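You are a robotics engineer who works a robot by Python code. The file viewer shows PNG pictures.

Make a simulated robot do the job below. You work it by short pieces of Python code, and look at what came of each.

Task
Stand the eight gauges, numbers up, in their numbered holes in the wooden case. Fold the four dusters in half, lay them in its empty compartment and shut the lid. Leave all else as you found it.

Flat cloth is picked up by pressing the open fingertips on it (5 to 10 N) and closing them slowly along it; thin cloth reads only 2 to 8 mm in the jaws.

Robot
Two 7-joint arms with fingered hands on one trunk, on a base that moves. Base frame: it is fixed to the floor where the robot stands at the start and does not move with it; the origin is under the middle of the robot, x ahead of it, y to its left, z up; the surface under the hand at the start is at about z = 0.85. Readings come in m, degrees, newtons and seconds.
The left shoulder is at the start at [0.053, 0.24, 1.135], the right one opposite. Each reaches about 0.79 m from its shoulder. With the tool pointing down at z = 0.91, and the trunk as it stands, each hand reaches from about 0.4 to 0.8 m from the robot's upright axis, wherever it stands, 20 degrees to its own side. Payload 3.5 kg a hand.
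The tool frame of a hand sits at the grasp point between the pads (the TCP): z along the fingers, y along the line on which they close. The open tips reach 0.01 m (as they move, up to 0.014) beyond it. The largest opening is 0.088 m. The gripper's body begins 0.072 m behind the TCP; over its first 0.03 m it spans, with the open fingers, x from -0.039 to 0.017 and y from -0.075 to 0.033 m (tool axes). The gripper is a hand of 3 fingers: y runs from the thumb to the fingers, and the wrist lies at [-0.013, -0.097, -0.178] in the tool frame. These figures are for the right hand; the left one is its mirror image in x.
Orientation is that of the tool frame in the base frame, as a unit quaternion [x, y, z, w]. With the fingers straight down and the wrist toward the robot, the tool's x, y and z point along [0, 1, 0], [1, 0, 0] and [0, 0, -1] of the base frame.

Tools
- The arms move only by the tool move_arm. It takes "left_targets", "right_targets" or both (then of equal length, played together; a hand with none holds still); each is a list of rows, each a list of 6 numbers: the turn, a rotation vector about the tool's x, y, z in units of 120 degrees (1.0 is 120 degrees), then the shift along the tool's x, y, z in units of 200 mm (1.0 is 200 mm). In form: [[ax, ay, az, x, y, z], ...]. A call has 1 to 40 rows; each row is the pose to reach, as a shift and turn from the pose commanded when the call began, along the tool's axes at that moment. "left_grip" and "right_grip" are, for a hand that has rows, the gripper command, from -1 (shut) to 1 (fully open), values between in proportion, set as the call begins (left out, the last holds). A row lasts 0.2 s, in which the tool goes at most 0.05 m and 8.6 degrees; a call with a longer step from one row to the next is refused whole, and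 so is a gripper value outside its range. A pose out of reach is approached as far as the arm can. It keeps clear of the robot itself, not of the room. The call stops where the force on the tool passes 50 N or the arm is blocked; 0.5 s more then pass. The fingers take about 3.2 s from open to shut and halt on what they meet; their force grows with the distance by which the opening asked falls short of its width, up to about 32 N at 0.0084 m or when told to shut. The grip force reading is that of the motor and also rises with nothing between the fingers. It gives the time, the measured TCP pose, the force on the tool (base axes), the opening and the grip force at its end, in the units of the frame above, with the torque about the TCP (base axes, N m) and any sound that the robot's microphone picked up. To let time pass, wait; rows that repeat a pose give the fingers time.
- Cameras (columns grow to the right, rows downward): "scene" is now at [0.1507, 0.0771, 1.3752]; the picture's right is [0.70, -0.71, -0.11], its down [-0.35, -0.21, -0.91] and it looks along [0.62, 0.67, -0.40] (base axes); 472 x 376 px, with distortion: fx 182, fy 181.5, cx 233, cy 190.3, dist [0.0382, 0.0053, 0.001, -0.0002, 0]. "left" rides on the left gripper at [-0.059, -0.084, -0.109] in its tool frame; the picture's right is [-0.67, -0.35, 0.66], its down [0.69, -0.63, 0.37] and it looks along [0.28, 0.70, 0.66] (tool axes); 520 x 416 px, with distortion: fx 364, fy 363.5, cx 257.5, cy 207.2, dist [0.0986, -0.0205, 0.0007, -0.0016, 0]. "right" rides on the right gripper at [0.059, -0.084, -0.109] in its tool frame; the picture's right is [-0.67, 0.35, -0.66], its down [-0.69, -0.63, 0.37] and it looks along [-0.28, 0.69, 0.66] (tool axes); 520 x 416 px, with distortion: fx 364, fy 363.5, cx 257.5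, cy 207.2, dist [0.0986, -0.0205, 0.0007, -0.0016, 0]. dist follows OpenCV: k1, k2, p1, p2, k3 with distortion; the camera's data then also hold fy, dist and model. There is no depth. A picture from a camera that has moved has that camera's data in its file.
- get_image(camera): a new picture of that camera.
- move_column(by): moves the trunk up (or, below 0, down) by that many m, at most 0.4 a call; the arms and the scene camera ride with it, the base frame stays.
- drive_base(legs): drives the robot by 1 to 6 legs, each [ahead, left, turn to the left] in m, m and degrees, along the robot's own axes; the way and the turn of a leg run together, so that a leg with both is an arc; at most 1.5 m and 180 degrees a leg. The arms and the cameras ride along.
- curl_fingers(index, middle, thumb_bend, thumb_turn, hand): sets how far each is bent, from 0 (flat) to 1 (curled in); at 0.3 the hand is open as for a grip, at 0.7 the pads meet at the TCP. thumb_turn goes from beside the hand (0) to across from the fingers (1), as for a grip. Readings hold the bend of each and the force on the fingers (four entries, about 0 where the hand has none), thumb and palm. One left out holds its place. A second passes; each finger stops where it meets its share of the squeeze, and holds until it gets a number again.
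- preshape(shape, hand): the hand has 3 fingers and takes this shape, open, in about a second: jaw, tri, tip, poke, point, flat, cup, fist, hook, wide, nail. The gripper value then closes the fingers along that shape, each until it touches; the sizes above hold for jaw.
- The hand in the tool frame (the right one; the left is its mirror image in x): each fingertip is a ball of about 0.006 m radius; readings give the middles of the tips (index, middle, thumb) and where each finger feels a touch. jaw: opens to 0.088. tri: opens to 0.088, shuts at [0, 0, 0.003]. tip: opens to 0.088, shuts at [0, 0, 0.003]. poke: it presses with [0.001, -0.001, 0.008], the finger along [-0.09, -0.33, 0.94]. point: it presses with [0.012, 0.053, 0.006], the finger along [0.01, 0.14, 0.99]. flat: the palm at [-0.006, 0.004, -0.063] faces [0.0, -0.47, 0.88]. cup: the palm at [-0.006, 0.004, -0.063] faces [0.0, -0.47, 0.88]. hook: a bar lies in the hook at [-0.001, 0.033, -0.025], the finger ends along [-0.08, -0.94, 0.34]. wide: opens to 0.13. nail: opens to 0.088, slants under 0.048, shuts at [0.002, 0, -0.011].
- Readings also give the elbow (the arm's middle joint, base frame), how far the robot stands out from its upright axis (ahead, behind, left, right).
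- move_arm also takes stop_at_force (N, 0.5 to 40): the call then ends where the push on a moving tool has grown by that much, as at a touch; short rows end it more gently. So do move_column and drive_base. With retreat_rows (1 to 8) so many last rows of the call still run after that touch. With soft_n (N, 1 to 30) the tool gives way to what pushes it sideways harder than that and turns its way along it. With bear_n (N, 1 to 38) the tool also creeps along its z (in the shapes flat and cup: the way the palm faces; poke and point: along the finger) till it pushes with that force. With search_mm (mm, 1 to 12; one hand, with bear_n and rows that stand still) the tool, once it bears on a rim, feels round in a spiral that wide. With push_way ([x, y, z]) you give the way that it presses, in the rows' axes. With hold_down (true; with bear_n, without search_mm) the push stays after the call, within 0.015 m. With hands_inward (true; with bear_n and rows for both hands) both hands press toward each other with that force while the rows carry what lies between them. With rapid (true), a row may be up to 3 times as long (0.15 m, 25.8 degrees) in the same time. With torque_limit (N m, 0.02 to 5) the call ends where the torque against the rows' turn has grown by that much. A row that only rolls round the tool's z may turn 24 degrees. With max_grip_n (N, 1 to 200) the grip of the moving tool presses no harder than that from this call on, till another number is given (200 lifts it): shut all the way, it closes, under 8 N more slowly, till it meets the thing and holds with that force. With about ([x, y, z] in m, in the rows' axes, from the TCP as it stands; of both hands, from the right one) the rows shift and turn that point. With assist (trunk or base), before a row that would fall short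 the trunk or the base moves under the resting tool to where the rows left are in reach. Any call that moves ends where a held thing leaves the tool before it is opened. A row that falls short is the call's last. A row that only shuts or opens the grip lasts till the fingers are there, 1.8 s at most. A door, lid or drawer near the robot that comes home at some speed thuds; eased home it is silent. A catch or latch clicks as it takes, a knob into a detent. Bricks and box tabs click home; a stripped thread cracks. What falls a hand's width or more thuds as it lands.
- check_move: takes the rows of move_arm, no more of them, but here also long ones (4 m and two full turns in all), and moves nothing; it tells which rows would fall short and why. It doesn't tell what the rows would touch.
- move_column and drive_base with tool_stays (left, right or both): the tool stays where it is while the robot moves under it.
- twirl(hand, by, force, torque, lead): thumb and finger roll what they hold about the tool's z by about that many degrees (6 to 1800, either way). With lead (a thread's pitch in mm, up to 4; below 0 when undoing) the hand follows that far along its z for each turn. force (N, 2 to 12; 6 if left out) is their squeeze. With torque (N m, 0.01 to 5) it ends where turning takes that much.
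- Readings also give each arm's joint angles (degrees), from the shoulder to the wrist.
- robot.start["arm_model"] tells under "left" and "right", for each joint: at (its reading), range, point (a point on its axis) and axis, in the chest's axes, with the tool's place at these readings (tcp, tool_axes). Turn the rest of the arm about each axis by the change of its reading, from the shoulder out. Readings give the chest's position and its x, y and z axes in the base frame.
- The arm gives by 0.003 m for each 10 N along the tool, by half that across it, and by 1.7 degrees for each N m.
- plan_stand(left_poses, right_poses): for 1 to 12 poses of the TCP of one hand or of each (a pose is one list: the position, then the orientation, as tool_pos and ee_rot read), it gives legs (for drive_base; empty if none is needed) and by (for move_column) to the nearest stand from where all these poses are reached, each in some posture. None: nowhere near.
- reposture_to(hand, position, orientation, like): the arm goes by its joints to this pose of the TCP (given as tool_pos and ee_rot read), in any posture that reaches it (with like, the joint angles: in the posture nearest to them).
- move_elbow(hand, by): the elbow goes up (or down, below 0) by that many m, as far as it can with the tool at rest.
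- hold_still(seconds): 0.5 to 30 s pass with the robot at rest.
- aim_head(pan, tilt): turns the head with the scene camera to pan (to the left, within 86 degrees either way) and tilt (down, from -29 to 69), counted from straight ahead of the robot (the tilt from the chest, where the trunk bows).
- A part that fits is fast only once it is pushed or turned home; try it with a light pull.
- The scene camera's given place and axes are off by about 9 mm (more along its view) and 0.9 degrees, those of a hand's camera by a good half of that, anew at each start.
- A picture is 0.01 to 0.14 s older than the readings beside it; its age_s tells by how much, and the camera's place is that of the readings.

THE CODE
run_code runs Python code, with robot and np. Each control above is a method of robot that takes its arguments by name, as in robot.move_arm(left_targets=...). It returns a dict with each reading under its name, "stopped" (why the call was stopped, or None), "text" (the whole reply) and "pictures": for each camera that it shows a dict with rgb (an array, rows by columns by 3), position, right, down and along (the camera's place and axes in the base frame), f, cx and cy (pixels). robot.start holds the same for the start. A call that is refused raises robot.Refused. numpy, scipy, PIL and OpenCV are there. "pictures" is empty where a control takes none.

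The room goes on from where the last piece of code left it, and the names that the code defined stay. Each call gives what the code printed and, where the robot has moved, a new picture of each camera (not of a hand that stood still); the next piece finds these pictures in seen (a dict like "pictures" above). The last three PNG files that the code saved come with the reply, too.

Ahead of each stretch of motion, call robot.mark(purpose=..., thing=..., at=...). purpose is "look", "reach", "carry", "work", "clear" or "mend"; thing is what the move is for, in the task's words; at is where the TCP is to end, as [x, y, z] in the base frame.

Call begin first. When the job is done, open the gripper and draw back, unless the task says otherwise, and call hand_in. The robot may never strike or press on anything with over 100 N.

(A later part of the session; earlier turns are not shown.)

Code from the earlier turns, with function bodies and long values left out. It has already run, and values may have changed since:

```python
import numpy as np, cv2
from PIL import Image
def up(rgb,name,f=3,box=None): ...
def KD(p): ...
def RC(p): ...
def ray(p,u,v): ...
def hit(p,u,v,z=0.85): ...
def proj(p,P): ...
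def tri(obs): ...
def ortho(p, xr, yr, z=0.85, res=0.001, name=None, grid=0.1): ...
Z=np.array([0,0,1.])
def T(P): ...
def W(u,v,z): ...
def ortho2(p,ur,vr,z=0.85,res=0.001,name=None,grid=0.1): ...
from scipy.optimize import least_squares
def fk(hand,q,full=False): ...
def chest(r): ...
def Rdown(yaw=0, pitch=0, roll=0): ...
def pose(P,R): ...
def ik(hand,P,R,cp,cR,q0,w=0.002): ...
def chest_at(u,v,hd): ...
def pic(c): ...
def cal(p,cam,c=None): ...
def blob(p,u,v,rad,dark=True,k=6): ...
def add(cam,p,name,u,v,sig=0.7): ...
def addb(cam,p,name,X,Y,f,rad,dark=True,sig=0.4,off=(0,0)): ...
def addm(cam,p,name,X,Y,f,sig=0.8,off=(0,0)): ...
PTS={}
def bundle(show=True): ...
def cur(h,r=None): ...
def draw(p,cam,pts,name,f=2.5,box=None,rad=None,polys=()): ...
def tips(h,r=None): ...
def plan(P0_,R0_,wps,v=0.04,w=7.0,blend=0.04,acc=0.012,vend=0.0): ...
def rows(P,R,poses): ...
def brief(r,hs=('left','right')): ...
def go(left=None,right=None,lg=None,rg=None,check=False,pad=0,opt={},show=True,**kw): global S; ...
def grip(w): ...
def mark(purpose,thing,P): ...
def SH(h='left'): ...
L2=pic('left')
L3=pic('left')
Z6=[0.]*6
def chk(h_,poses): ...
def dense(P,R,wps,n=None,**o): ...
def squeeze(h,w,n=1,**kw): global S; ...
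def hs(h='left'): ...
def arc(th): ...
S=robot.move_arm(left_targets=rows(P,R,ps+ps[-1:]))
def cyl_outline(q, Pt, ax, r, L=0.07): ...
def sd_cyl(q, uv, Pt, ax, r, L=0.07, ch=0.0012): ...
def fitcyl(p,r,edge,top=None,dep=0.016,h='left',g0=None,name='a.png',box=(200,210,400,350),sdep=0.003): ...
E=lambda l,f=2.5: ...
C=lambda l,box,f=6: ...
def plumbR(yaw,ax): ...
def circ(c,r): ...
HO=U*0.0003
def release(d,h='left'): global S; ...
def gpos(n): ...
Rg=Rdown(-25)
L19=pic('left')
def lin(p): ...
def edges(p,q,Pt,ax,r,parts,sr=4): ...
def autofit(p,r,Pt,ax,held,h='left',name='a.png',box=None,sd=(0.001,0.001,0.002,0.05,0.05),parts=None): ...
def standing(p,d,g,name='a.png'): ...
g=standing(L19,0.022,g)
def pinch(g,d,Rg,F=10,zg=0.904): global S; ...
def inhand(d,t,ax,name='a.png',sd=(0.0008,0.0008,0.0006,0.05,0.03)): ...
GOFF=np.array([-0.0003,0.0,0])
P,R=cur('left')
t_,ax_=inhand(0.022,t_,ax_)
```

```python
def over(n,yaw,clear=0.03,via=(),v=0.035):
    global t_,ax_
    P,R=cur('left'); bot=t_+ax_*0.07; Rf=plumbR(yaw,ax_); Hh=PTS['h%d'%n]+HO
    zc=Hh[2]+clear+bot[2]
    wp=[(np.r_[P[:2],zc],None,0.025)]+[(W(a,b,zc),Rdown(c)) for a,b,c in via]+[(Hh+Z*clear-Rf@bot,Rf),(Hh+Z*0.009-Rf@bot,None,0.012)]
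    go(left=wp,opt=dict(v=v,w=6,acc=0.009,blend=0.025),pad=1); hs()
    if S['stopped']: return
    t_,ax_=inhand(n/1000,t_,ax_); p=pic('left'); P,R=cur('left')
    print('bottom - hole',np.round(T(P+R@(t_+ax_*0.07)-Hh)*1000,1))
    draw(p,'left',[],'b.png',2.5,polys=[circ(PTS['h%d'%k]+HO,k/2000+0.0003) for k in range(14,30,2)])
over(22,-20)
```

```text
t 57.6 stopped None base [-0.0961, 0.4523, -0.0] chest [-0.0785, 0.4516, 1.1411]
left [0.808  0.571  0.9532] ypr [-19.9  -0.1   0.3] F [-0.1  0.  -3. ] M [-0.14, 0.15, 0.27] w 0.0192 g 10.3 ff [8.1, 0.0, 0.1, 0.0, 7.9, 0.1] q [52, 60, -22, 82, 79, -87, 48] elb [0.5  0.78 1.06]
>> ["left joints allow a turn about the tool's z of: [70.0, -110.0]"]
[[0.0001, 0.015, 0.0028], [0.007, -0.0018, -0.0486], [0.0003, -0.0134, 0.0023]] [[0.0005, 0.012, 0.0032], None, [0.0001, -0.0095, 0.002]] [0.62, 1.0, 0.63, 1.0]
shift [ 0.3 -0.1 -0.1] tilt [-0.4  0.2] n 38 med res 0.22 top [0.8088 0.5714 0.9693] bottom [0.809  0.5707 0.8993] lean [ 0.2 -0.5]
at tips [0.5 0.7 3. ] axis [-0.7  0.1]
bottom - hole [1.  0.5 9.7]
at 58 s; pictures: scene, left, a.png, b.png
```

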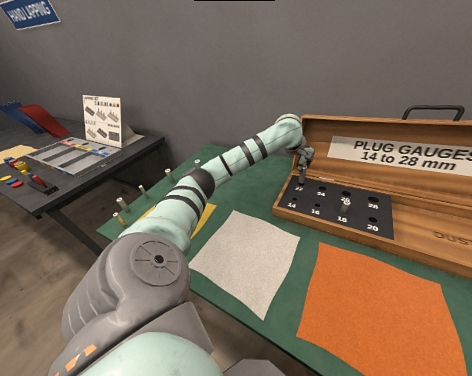

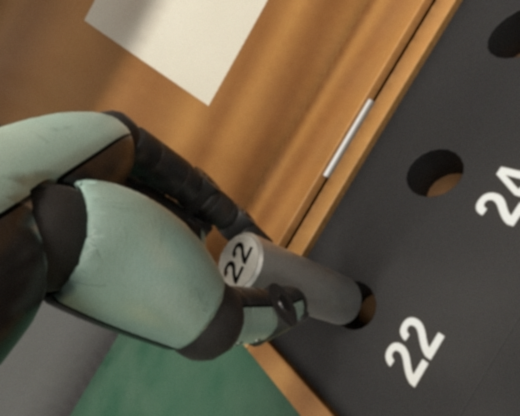

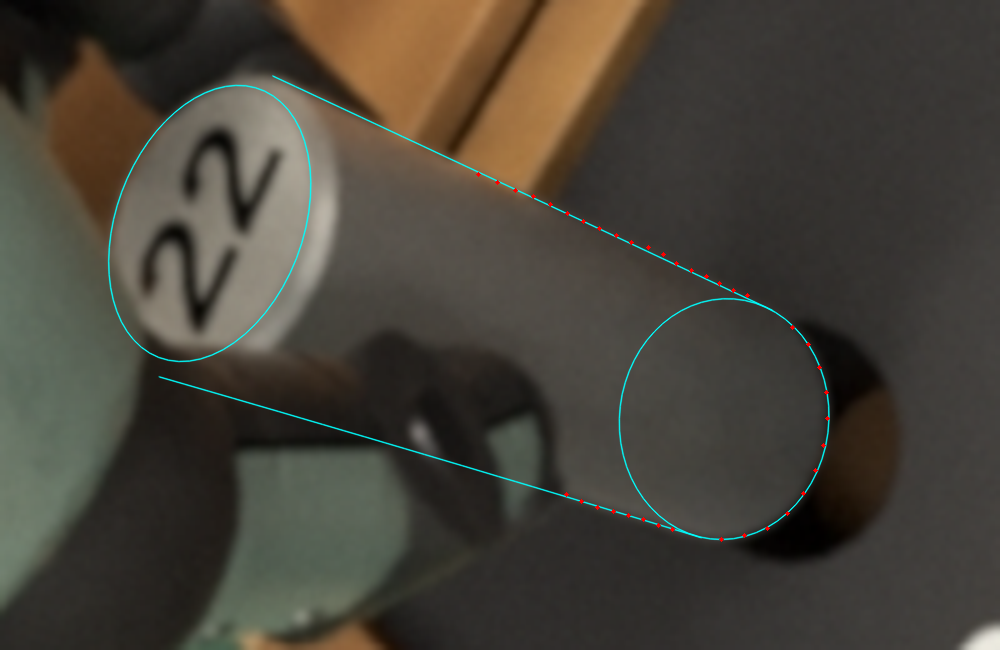

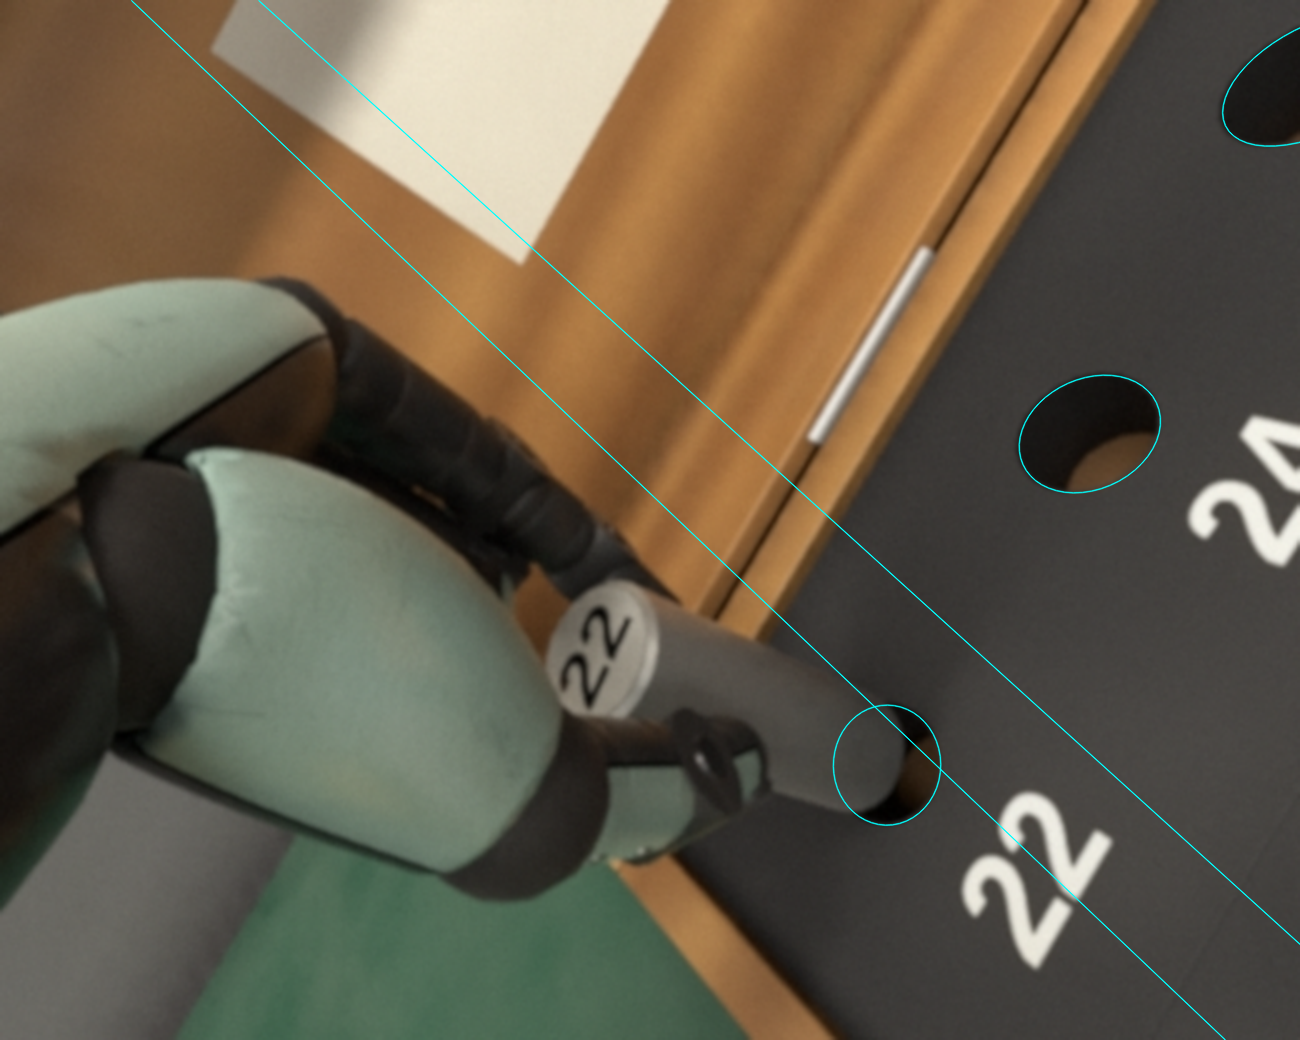

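```python
def insert(n,yaw,corr=(0,0)):
    bot=t_+ax_*0.07; Rf=plumbR(yaw,ax_); Hh=PTS['h%d'%n]+HO+W(corr[0],corr[1],0)
    go(left=[(Hh+Z*0.004-Rf@bot,Rf),(Hh-Z*0.004-Rf@bot,None,0.004),(Hh-Z*0.027-Rf@bot,None,0.005)],opt=dict(v=0.005,w=2,acc=0.004,blend=0.002),stop_at_force=5.5); hs()
    P,R=cur('left'); dz=T(P+R@bot-Hh); print('bottom - hole',np.round(dz*1000,1)); p=pic('left')
    draw(p,'left',[],'b.png',5,(190,190,420,350),polys=[circ(PTS['h%d'%n]+HO,n/2000+0.0003)]+cyl_outline(cal(p,'left'),P+R@t_,R@ax_,n/2000)[:3])
    return dz[2]
insert(22,-20,(-0.0003,-0.0001))
```

```text
t 59.8 stopped None base [-0.0961, 0.4523, -0.0] chest [-0.0784, 0.4516, 1.1409]
left [0.8069 0.5694 0.9166] ypr [-19.9   0.5   0.3] F [-0.1  0.6 -1.3] M [-0.29, -0.02, -0.04] w 0.0192 g 10.2 ff [8.0, 0.0, 0.0, 0.1, 8.0, 0.1] q [49, 57, -22, 81, 75, -83, 46] elb [0.49 0.78 1.04]
>> ["left joints allow a turn about the tool's z of: [70.0, -110.0]"]
[[0.0001, 0.015, 0.0028], [0.007, -0.0018, -0.0486], [0.0003, -0.0134, 0.0023]] [[0.0003, 0.0125, 0.0026], None, [0.0, -0.0097, 0.0017]] [0.62, 1.0, 0.63, 1.0]
bottom - hole [ -0.2  -0.6 -26.9]
at 60 s; pictures: scene, left, b.png
```

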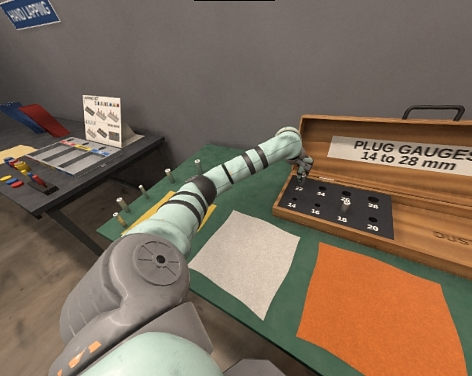

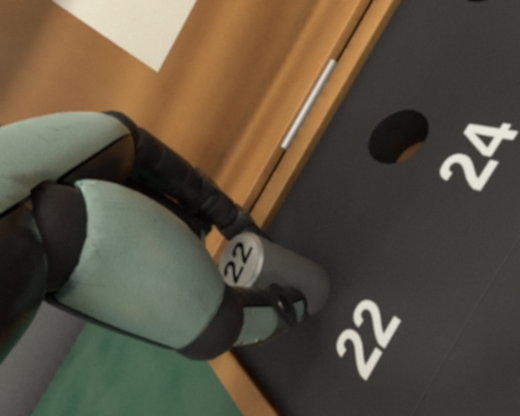

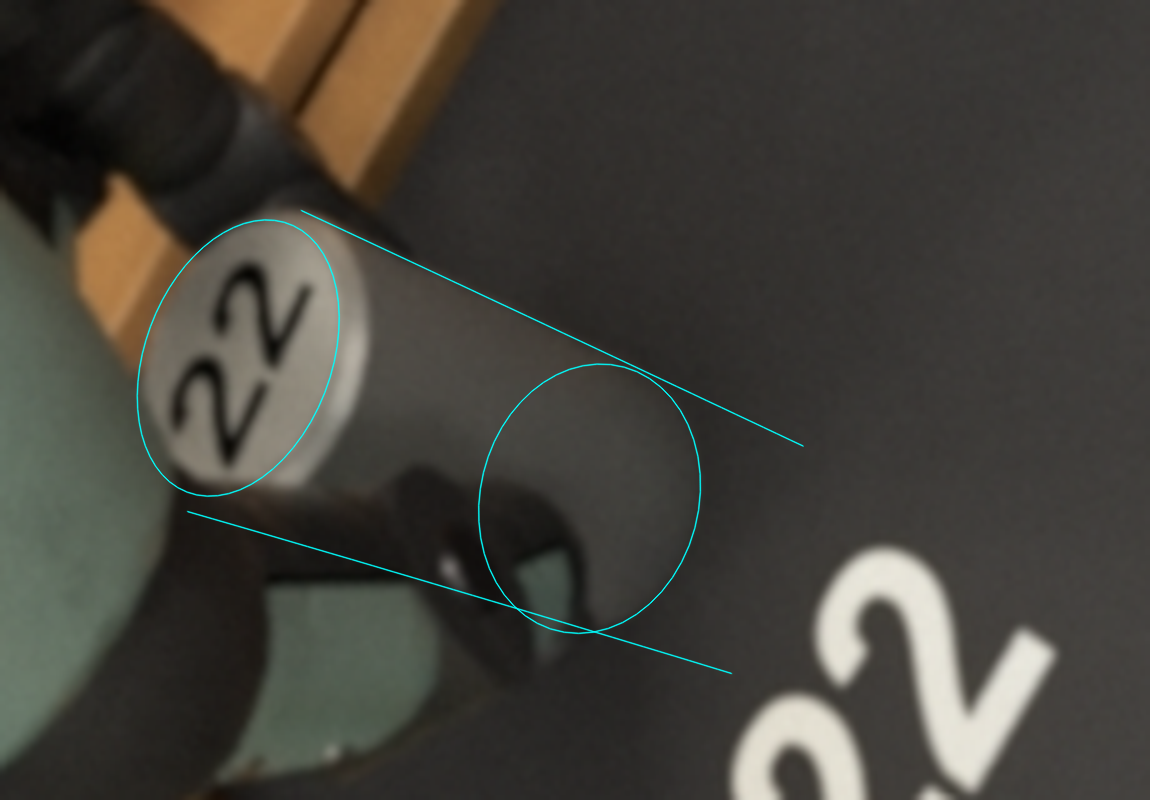

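```python
def release(d,h='left'):
    global S
    S=robot.move_arm(**{h+'_targets':[Z6],h+'_grip':grip(d+0.008)})
def nextg(dprev,key,yaw,label,dguess,via=(),check=False):
    global g,Rg
    P,R=cur('left'); g=gpos(key); Rg=Rdown(yaw)
    wp=[(np.r_[P[:2],0.975],None,0.025)]+[(W(a,b,0.98),Rdown(c)) for a,b,c in via]+[(np.r_[g[:2],0.98]-Rg@GOFF,Rg),(np.r_[g[:2],0.95]-Rg@GOFF,None,0.025)]
    if check: return go(left=wp+[(np.r_[g[:2],0.904],None)],check=True)
    mark('clear','gauge %d'%round(dprev*1000),np.r_[P[:2],0.975]); release(dprev)
    mark('reach',label,np.r_[g[:2],0.904])
    go(left=wp,lg=grip(dguess+0.02),pad=1,opt=dict(v=0.045,blend=0.03))
    p=pic('left'); draw(p,'left',[],'b.png',2,polys=[circ(g,dguess/2)]); return p
nextg(0.022,'gA',15,'',0.028,check=True)
P,R=cur('left')
print(chk('left',dense(P,R,[(P+Z*0.08,None),(W(0.81,0.348,1.0),Rdown(-28)),(W(0.81,0.348,0.915),None)])))
Lg_=nextg(0.022,'gA',15,'gauge 28',0.028)
g=standing(Lg_,0.028,g)
```

```text
18 rows every row is in reach
left fingertips at the last pose, as now bent (base frame): [[0.237, 1.135, 0.901], [0.219, 1.13, 0.953], [0.214, 1.117, 0.902]]
every row is in reach
t 65.2 stopped None base [-0.0962, 0.4523, -0.0] chest [-0.0802, 0.4521, 1.1401]
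left [0.6356 0.9569 0.9501] ypr [14.8 -0.2  0.2] F [ 0.3 -0.3  0.3] M [-0.3, 0.32, 0.03] w 0.0476 g 0.2 ff [0.0, 0.0, 0.0, 0.1, 0.0, 0.1] q [-25, 67, 48, 98, 86, -84, 46] elb [0.26 0.95 1.06]
>> ["left joints allow a turn about the tool's z of: [110.0, -90.0]"]
shift [-0.9 -0.6  0.1] tilt [0. 0.] n 72 med res 0.08 top [0.6347 0.9542 0.9199] bottom [0.6347 0.9543 0.8499] lean [0. 0.]
at 65 s; pictures: scene, left, b.png, a.png
```

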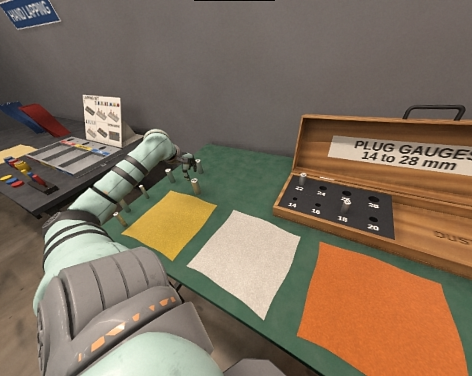

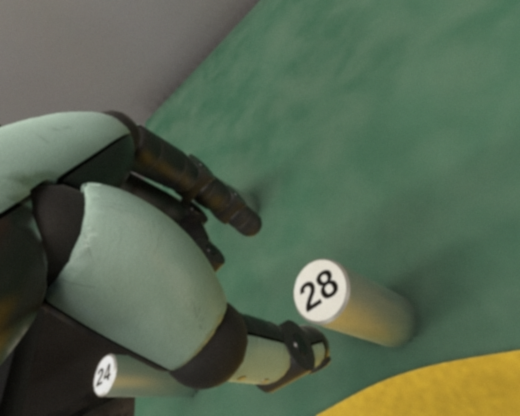

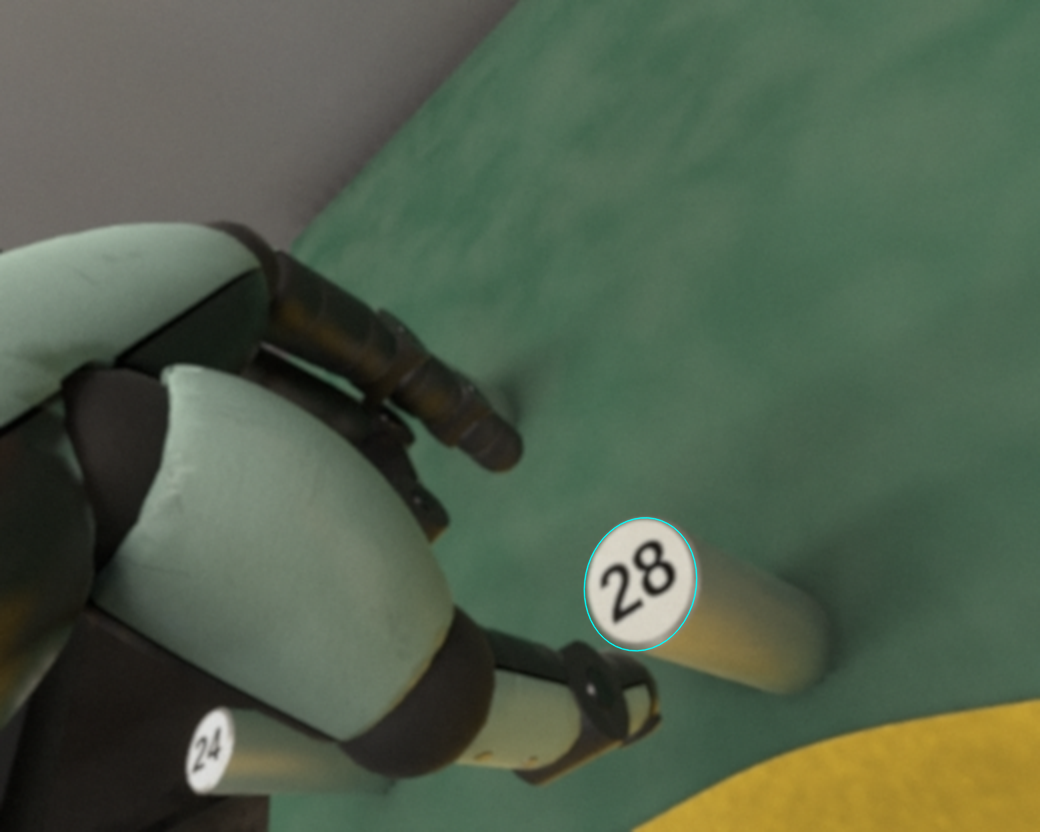

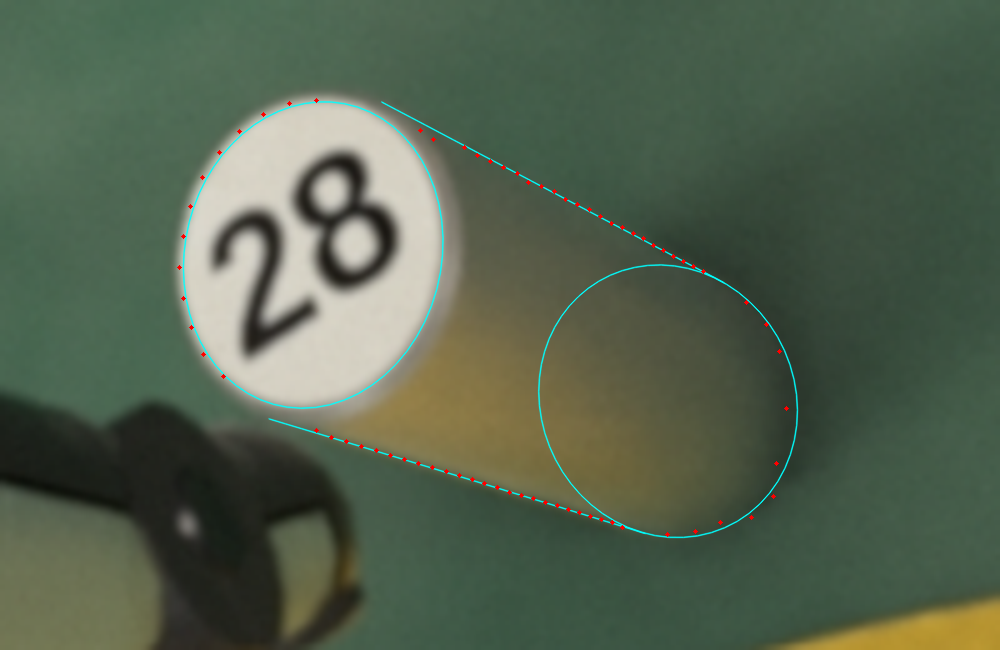

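```python
def pinch(g,d,Rg,F=10,zg=0.904):
    global S
    go(left=[(np.r_[g[:2],zg]-Rg@GOFF,Rg)],opt=dict(v=0.02,acc=0.008),lg=grip(d+0.010),pad=1,show=False)
    P,R=cur('left'); e=R.T@(g-P); print('gauge in tool',np.round(e*1000,1),S['left_fingertips'])
    dx=e[0]-GOFF[0]; dy=e[1]-GOFF[1]
    row=[0,0,0,(dx if abs(dx)>0.0007 else 0)/0.2,(dy if abs(dy)>0.001 else 0)/0.2,0]
    n=1 if not any(row) else 6
    S=robot.move_arm(left_targets=[row]*n,left_grip=-1,max_grip_n=F); brief(S,['left']); hs()
    P,R=cur('left')
    return inhand(d,R.T@(g-P),np.array([0,0,1.]))
t_,ax_=pinch(g,0.028,Rg,F=16)
```

```text
gauge in tool [  0.2  -0.5 -15.4] [[0.0006, 0.025, 0.0042], [0.0075, -0.0034, -0.0395], [-0.0001, -0.024, 0.0025]]
t 68.8 stopped None base [-0.0961, 0.4523, -0.0] chest [-0.0804, 0.4522, 1.1401]
left [0.6342 0.954  0.9046] ypr [14.8  0.4 -0.1] F [-0.8  0.2 -0.2] M [0.01, 0.32, 0.04] w 0.0182 g 16.1 ff [15.2, 0.1, 0.1, 0.0, 15.7, 0.1] q [-23, 63, 43, 97, 80, -80, 44] elb [0.25 0.94 1.04]
>> ["left joints allow a turn about the tool's z of: [120.0, -90.0]"]
[[0.0002, 0.0151, 0.0035], [0.0074, -0.0015, -0.0493], [-0.0036, -0.0186, 0.0016]] [[-0.0001, 0.0117, 0.0032], None, [-0.0043, -0.0155, 0.002]] [0.61, 1.0, 0.58, 0.98]
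shift [-0.3 -0.1  0.2] tilt [ 1.  -0.8] n 38 med res 0.15 top [0.6333 0.9514 0.9197] bottom [0.6315 0.9523 0.8497] lean [-1.5  0.7]
at tips [-2.  -1.9  3. ] axis [ 1.  -0.8]
at 69 s; pictures: scene, left, a.png
```

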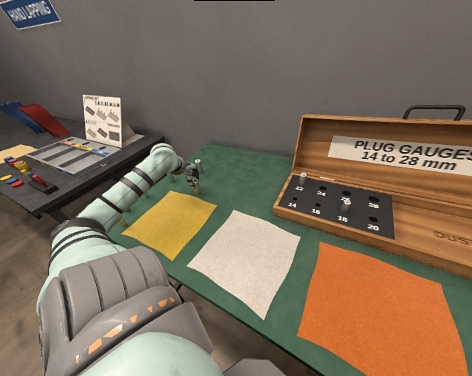

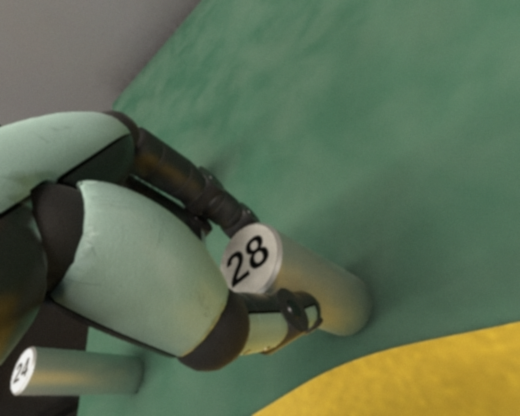

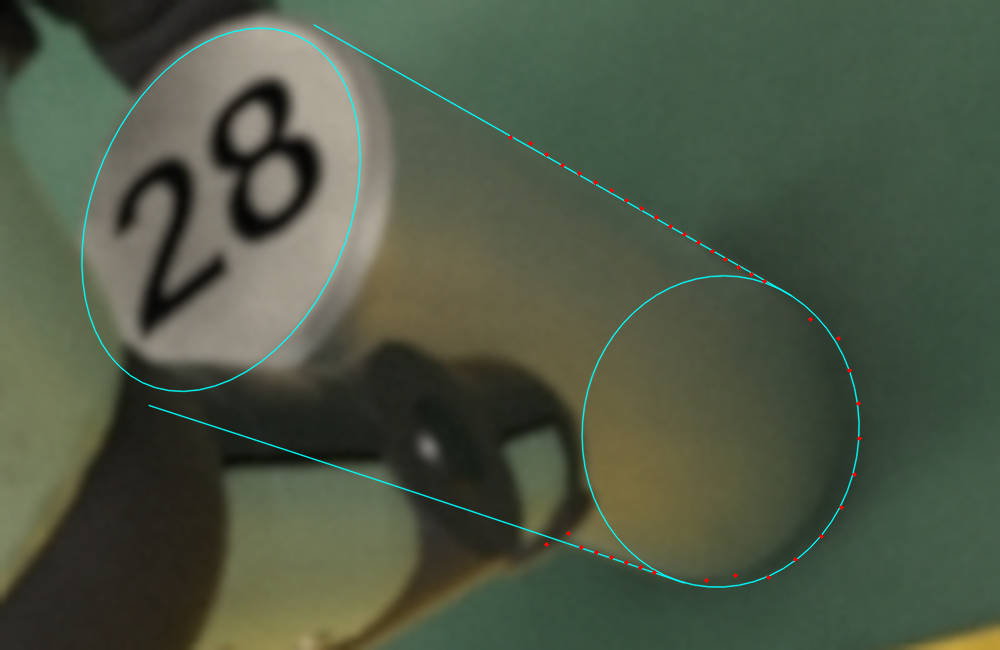

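```python
S=robot.move_arm(left_targets=[Z6]*2,max_grip_n=11); brief(S,['left']); hs()
P,R=cur('left'); mark('carry','gauge 28',PTS['h28']+Z*0.027)
go(left=[(P+Z*0.005,None)],opt=dict(v=0.003,acc=0.004),pad=3); hs()
t_,ax_=inhand(0.028,t_,ax_)
```

```text
t 69.6 stopped None base [-0.0962, 0.4523, -0.0] chest [-0.0804, 0.4522, 1.1401]
left [0.6345 0.9538 0.9045] ypr [14.8  0.6 -0.1] F [-0.6 -0.1 -0.2] M [0.06, 0.21, 0.03] w 0.0195 g 11.0 ff [10.8, 0.1, 0.0, 0.1, 11.0, 0.1] q [-23, 63, 43, 97, 80, -80, 44] elb [0.25 0.94 1.04]
>> ["left joints allow a turn about the tool's z of: [120.0, -90.0]"]
[[-0.0003, 0.0144, 0.0036], [0.0074, -0.0015, -0.0493], [-0.0036, -0.0186, 0.0016]] [[-0.0008, 0.0126, 0.0038], None, [-0.0034, -0.0143, 0.0022]] [0.6, 1.0, 0.58, 0.99]
t 70.9 stopped None base [-0.0961, 0.4523, -0.0] chest [-0.0798, 0.4527, 1.14]
left [0.6347 0.9535 0.9078] ypr [14.8  0.4 -0.1] F [-0.2 -0.5 -4. ] M [-0.03, 0.17, -0.11] w 0.019 g 11.2 ff [10.5, 0.1, 0.1, 0.0, 10.6, 0.0] q [-23, 64, 43, 98, 80, -80, 44] elb [0.25 0.94 1.04]
>> ["left joints allow a turn about the tool's z of: [120.0, -90.0]"]
[[-0.0003, 0.0144, 0.0036], [0.0074, -0.0015, -0.0493], [-0.0025, -0.0186, 0.0028]] [[0.0004, 0.0124, 0.003], None, [-0.0005, -0.015, 0.0031]] [0.6, 1.0, 0.59, 1.0]
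shift [ 0.1 -0.  -0.1] tilt [-0.8  3. ] n 38 med res 0.1 top [0.6325 0.9515 0.923 ] bottom [0.6344 0.9523 0.8531] lean [1.6 0.7]
at tips [-1.3 -2.   3. ] axis [0.2 2.1]
at 71 s; pictures: scene, left, a.png
```

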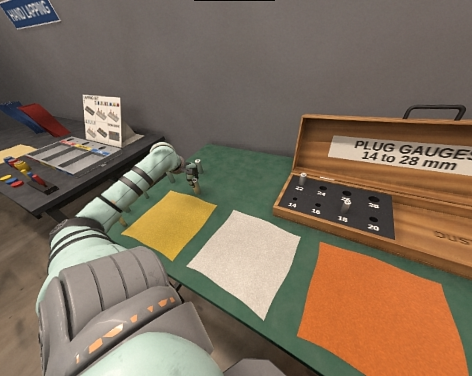

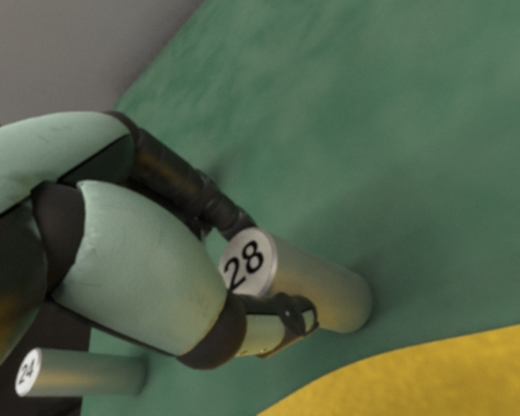

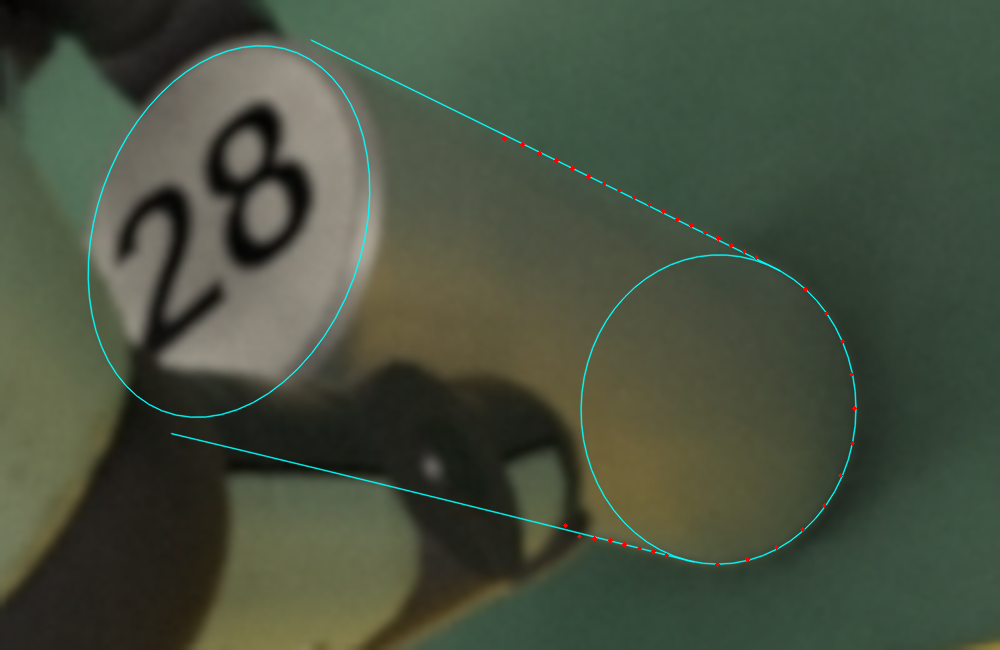

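```python
def draw(p,cam,pts,name,f=2.5,box=None,rad=None,polys=()):
    q=cal(p,cam); im=Image.fromarray(np.asarray(p['rgb']).astype(np.uint8)); x0=y0=0
    if box: im=im.crop(box); x0,y0=box[:2]
    im=np.array(im.resize((int(im.width*f),int(im.height*f)),Image.LANCZOS))
    for P in pts:
        uv=proj(q,P)[0]; c=(int(round((uv[0]+.5-x0)*f*16)),int(round((uv[1]+.5-y0)*f*16)))
        rr=3 if rad is None else rad/np.linalg.norm(P-q['position'])*p['f']*f
        cv2.circle(im,c,int(rr*16),(255,0,0),1,cv2.LINE_AA,4)
    for pl in polys:
        uv=proj(q,pl); uv=uv[uv[:,0]>-999]
        if len(uv)>1: cv2.polylines(im,[np.round((uv+.5-[x0,y0])*f*16).astype(np.int32)],False,(0,255,255),1,cv2.LINE_AA,4)
    Image.fromarray(im).save(name)
over(28,-28,clear=0.055,via=[(0.75,0.60,-12)])
```

```text
t 77.8 stopped None base [-0.0961, 0.4523, -0.0] chest [-0.0776, 0.4508, 1.1406]
left [0.8151 0.3491 0.9557] ypr [-27.9   1.8  -0.8] F [-0.4 -0.5 -3.9] M [-0.17, -0.12, -0.12] w 0.0198 g 11.0 ff [10.7, 0.0, 0.1, 0.1, 10.5, 0.0] q [79, 34, -40, 54, 73, -83, 47] elb [0.54 0.6  1.09]
>> ["left joints allow a turn about the tool's z of: [40.0, -50.0]"]
[[-0.0005, 0.0159, 0.0037], [0.0074, -0.0015, -0.0493], [0.0001, -0.0191, 0.0025]] [[-0.0012, 0.0116, 0.0038], None, [-0.0006, -0.0153, 0.0018]] [0.6, 1.0, 0.59, 1.0]
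shift [-0.5  0.  -0.1] tilt [-0.7 -1.3] n 38 med res 0.08 top [0.8137 0.3493 0.971 ] bottom [0.8121 0.3493 0.9011] lean [-1.3  0.1]
at tips [-0.7 -1.6  3. ] axis [-0.4  0.8]
bottom - hole [ 1.6  1.1 11.5]
at 78 s; pictures: scene, left, a.png, b.png
```

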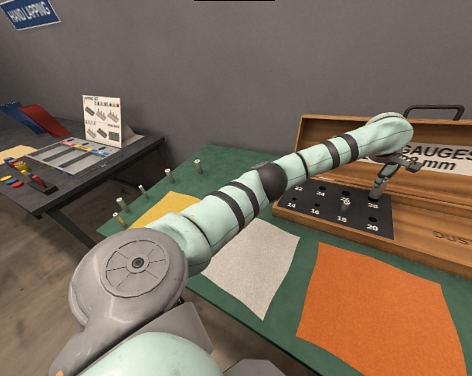

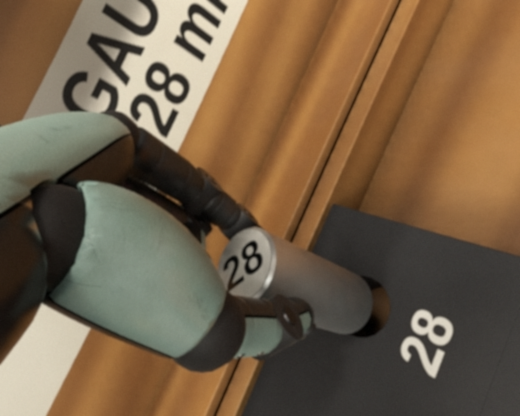

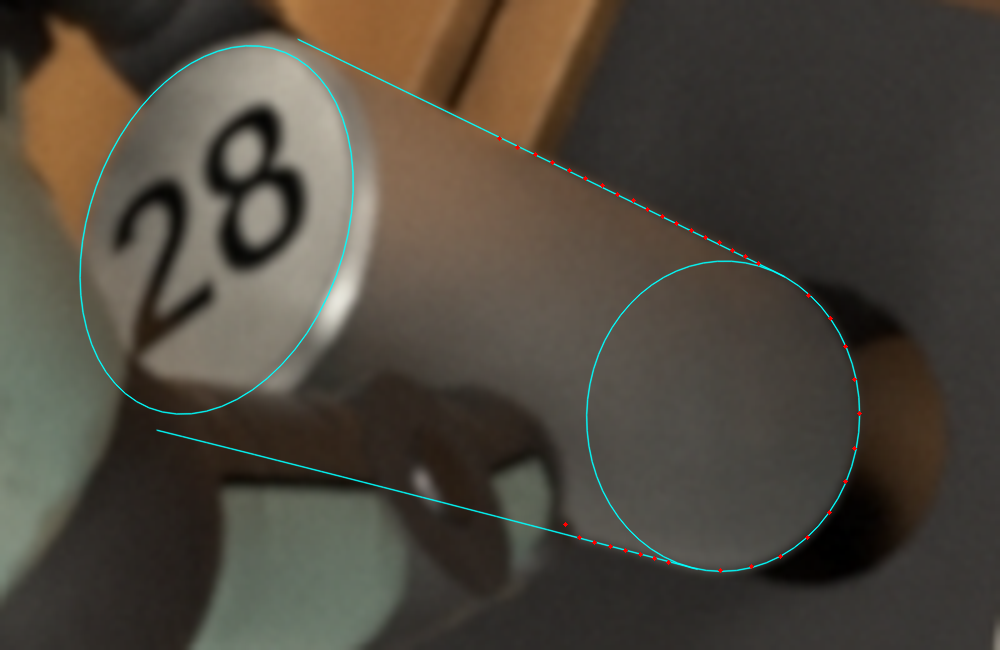

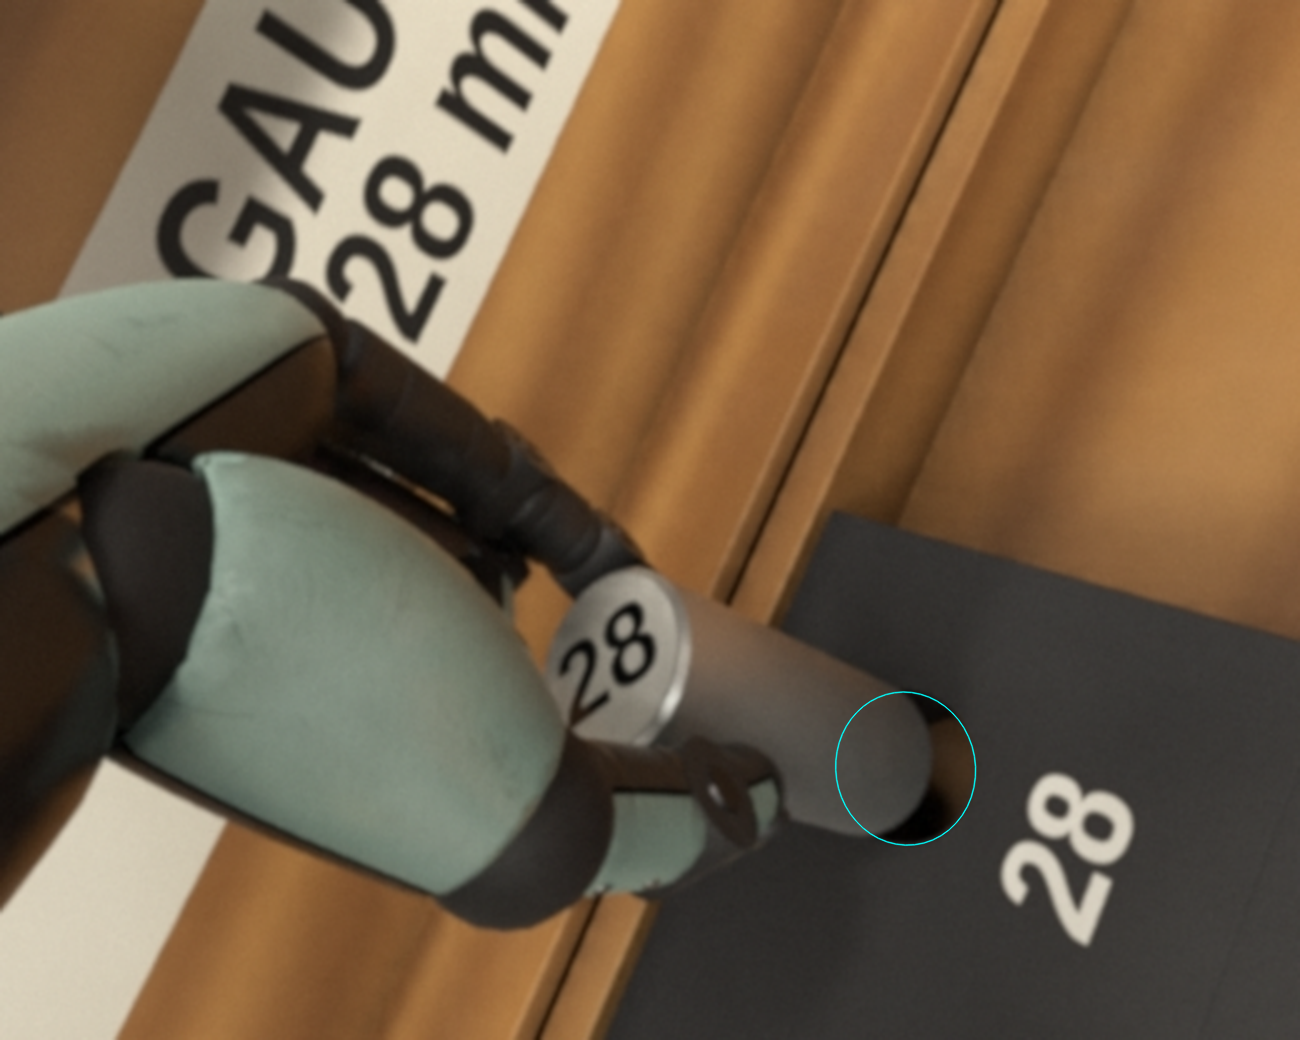

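```python
dz=insert(28,-28,(-0.0002,0))
```

```text
t 80.2 stopped None base [-0.0961, 0.4523, -0.0] chest [-0.0774, 0.4507, 1.1406]
left [0.8116 0.3483 0.9174] ypr [-27.8   1.   -0. ] F [ 0.7  0.4 -1.1] M [0.28, -0.02, -0.07] w 0.0198 g 10.8 ff [11.4, 0.1, 0.0, 0.1, 10.3, 0.0] q [74, 33, -41, 56, 68, -78, 47] elb [0.53 0.61 1.07]
>> ["left joints allow a turn about the tool's z of: [40.0, -60.0]"]
[[-0.0005, 0.0159, 0.0037], [0.0074, -0.0015, -0.0493], [0.0001, -0.0191, 0.0025]] [[-0.0006, 0.0126, 0.0037], None, [-0.0002, -0.015, 0.0017]] [0.6, 1.0, 0.59, 1.0]
bottom - hole [ -0.7   0.2 -26.8]
at 80 s; pictures: scene, left, b.png
```

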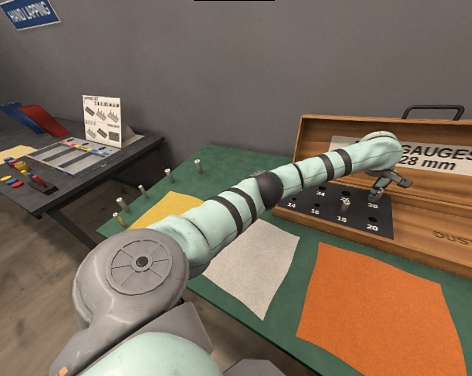

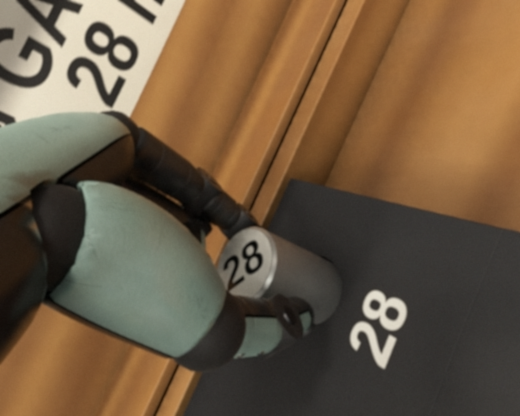

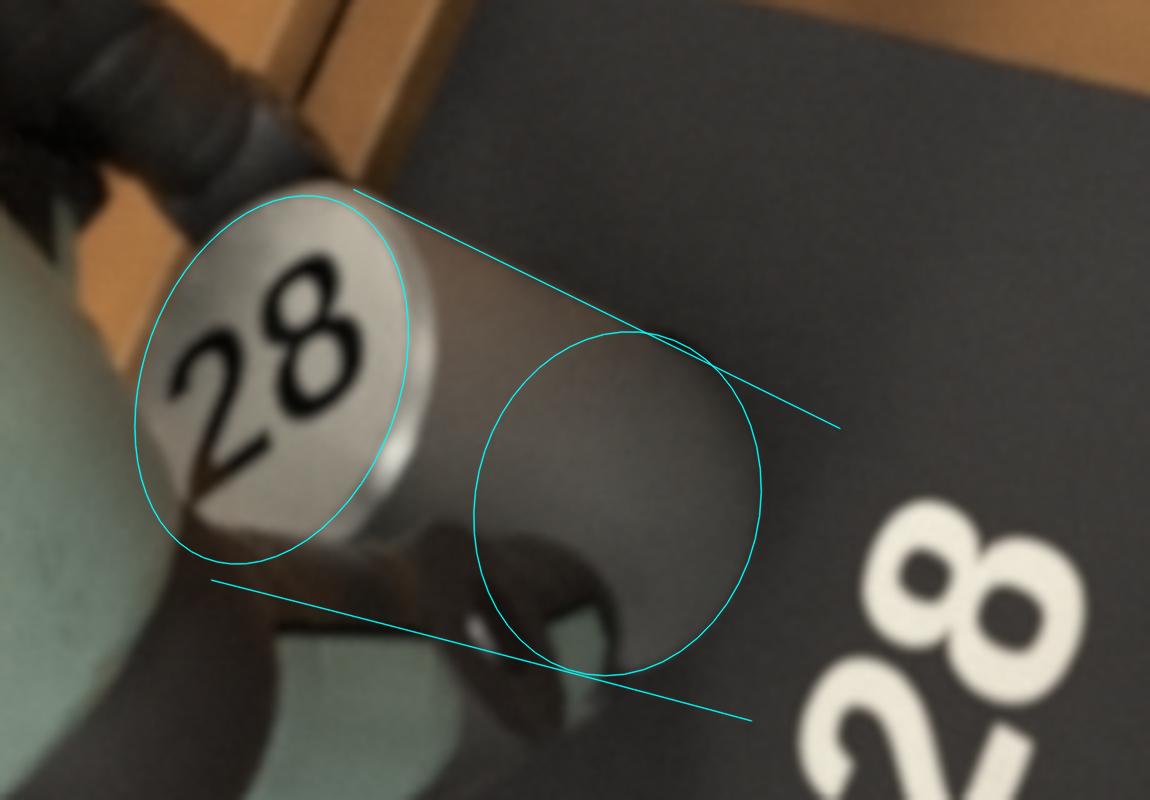

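```python
nextg(0.028,'gB',25,'',0.026,via=[(0.76,0.62,-5)],check=True)
Lg_=nextg(0.028,'gB',25,'gauge 26',0.026,via=[(0.76,0.62,-5)])
g=standing(Lg_,0.026,g)
```

```text
25 rows every row is in reach
left fingertips at the last pose, as now bent (base frame): [[0.323, 1.261, 0.9], [0.305, 1.253, 0.953], [0.299, 1.236, 0.901]]
t 87.3 stopped None base [-0.0961, 0.4523, -0.0] chest [-0.0799, 0.4524, 1.1415]
left [0.763  1.0384 0.9493] ypr [25.1 -0.2 -0. ] F [1.1 1.2 0.2] M [-0.08, 0.32, 0.16] w 0.0445 g 0.1 ff [0.0, 0.0, 0.0, 0.0, 0.0, 0.1] q [20, 88, -9, 46, 98, -63, 28] elb [0.4  0.9  1.13]
>> ["left joints allow a turn about the tool's z of: [20.0, -60.0]"]
shift [-0.9 -0.7  0.1] tilt [0.1 0.1] n 70 med res 0.25 top [0.7608 1.0371 0.9199] bottom [0.7609 1.0372 0.8499] lean [0.  0.1]
at 87 s; pictures: scene, left, b.png, a.png
```

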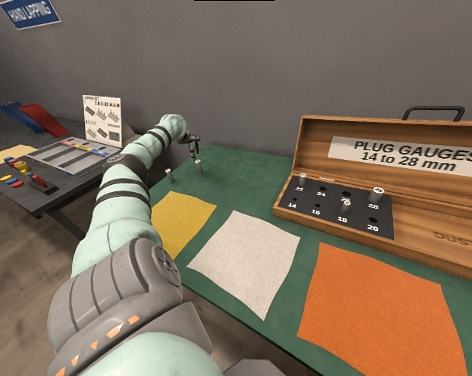

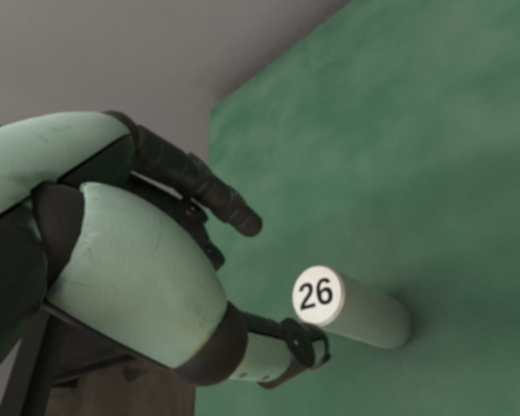

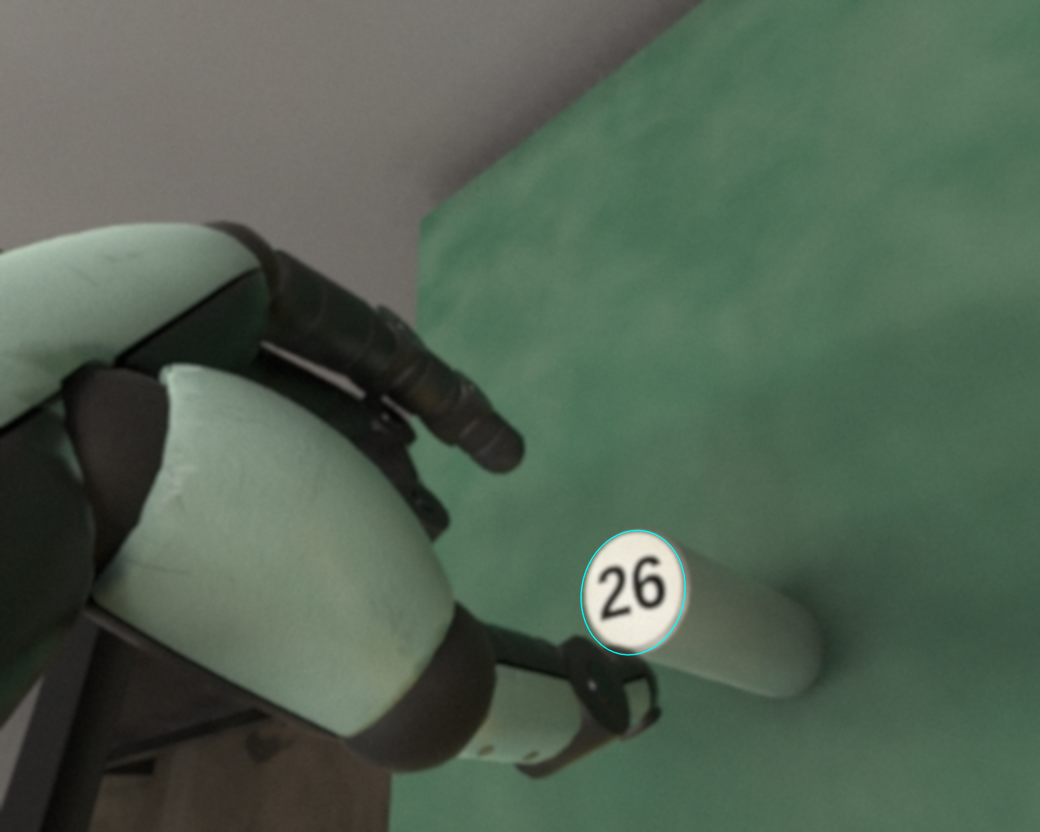

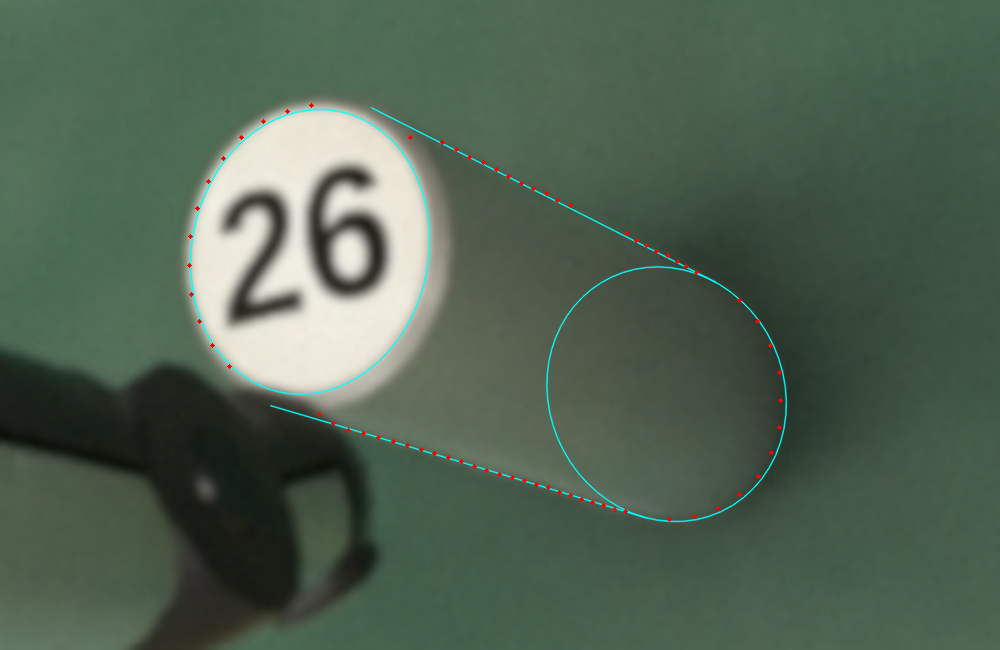

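```python
def grip_ok(d):
    tc=np.array(S['left_fingertips']); f=S['left_finger forces']; m=(tc[0]+tc[2])/2
    c=t_+ax_*(0.003-t_[2])/ax_[2]
    ok=min(f[0],f[4])>5 and abs(c[0]-m[0])<0.0011 and abs(tc[0][0]-tc[2][0])<0.0035 and np.hypot(*ax_[:2])<0.07
    print('grip ok',ok); return ok
def take(n,F,yaw,via=(),clear=0.055):
    global t_,ax_
    t_,ax_=pinch(g,n/1000,Rg,F=F)
    if not grip_ok(n/1000): return
    mark('carry','gauge %d'%n,PTS['h%d'%n]+Z*0.027)
    over(n,yaw,clear=clear,via=via)
take(26,11,-25,via=[(0.76,0.62,-10)])
```

```text
gauge in tool [ -0.3   0.4 -16.2] [[0.0004, 0.0238, 0.0022], [0.0069, -0.0032, -0.0387], [0.0, -0.0243, 0.0019]]
t 90.1 stopped None base [-0.0961, 0.4523, -0.0] chest [-0.0797, 0.4526, 1.1415]
left [0.7606 1.0373 0.9039] ypr [24.6  0.1 -0.1] F [1.2 0.3 0.9] M [-0.37, 0.29, 0.12] w 0.0224 g 11.6 ff [10.1, 0.1, 0.0, 0.0, 9.3, 0.1] q [18, 84, -10, 45, 95, -58, 27] elb [0.4  0.9  1.11]
>> ["left joints allow a turn about the tool's z of: [20.0, -60.0]"]
[[-0.0005, 0.0153, 0.0028], [0.0072, -0.0035, -0.044], [-0.0003, -0.0169, 0.0022]] [[0.0, 0.0128, 0.0025], None, [0.0006, -0.0132, 0.0017]] [0.61, 0.96, 0.6, 1.0]
shift [ 0.1  0.2 -0.2] tilt [0.9 1.5] n 33 med res 0.12 top [0.76   1.0364 0.9201] bottom [0.761  1.038  0.8501] lean [0.9 1.4]
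at tips [-0.3 -0.5  3. ] axis [0.9 1.5]
grip ok True
t 96.6 stopped None base [-0.0961, 0.4523, -0.0] chest [-0.0777, 0.4511, 1.1404]
left [0.8107 0.4227 0.9516] ypr [-24.9   1.2  -1.4] F [ 0.5 -0.3 -2.2] M [0.16, 0.01, 0.0] w 0.0208 g 10.7 ff [9.5, 0.1, 0.0, 0.1, 9.4, 0.1] q [70, 45, -38, 69, 76, -86, 52] elb [0.53 0.68 1.08]
>> ["left joints allow a turn about the tool's z of: [60.0, -80.0]"]
[[-0.0005, 0.0153, 0.0028], [0.0068, -0.002, -0.0478], [-0.0003, -0.0169, 0.0022]] [[0.0003, 0.0128, 0.0029], None, [0.0001, -0.0118, 0.0017]] [0.6, 1.0, 0.6, 1.0]
shift [-0.  0. -0.] tilt [ 0.7 -0.3] n 37 med res 0.05 top [0.8097 0.4223 0.9678] bottom [0.8097 0.4234 0.8978] lean [-0.   0.9]
at tips [-0.4 -0.8  3. ] axis [1.6 1.2]
bottom - hole [0.1 1.2 8.3]
at 97 s; pictures: scene, left, a.png, b.png
```

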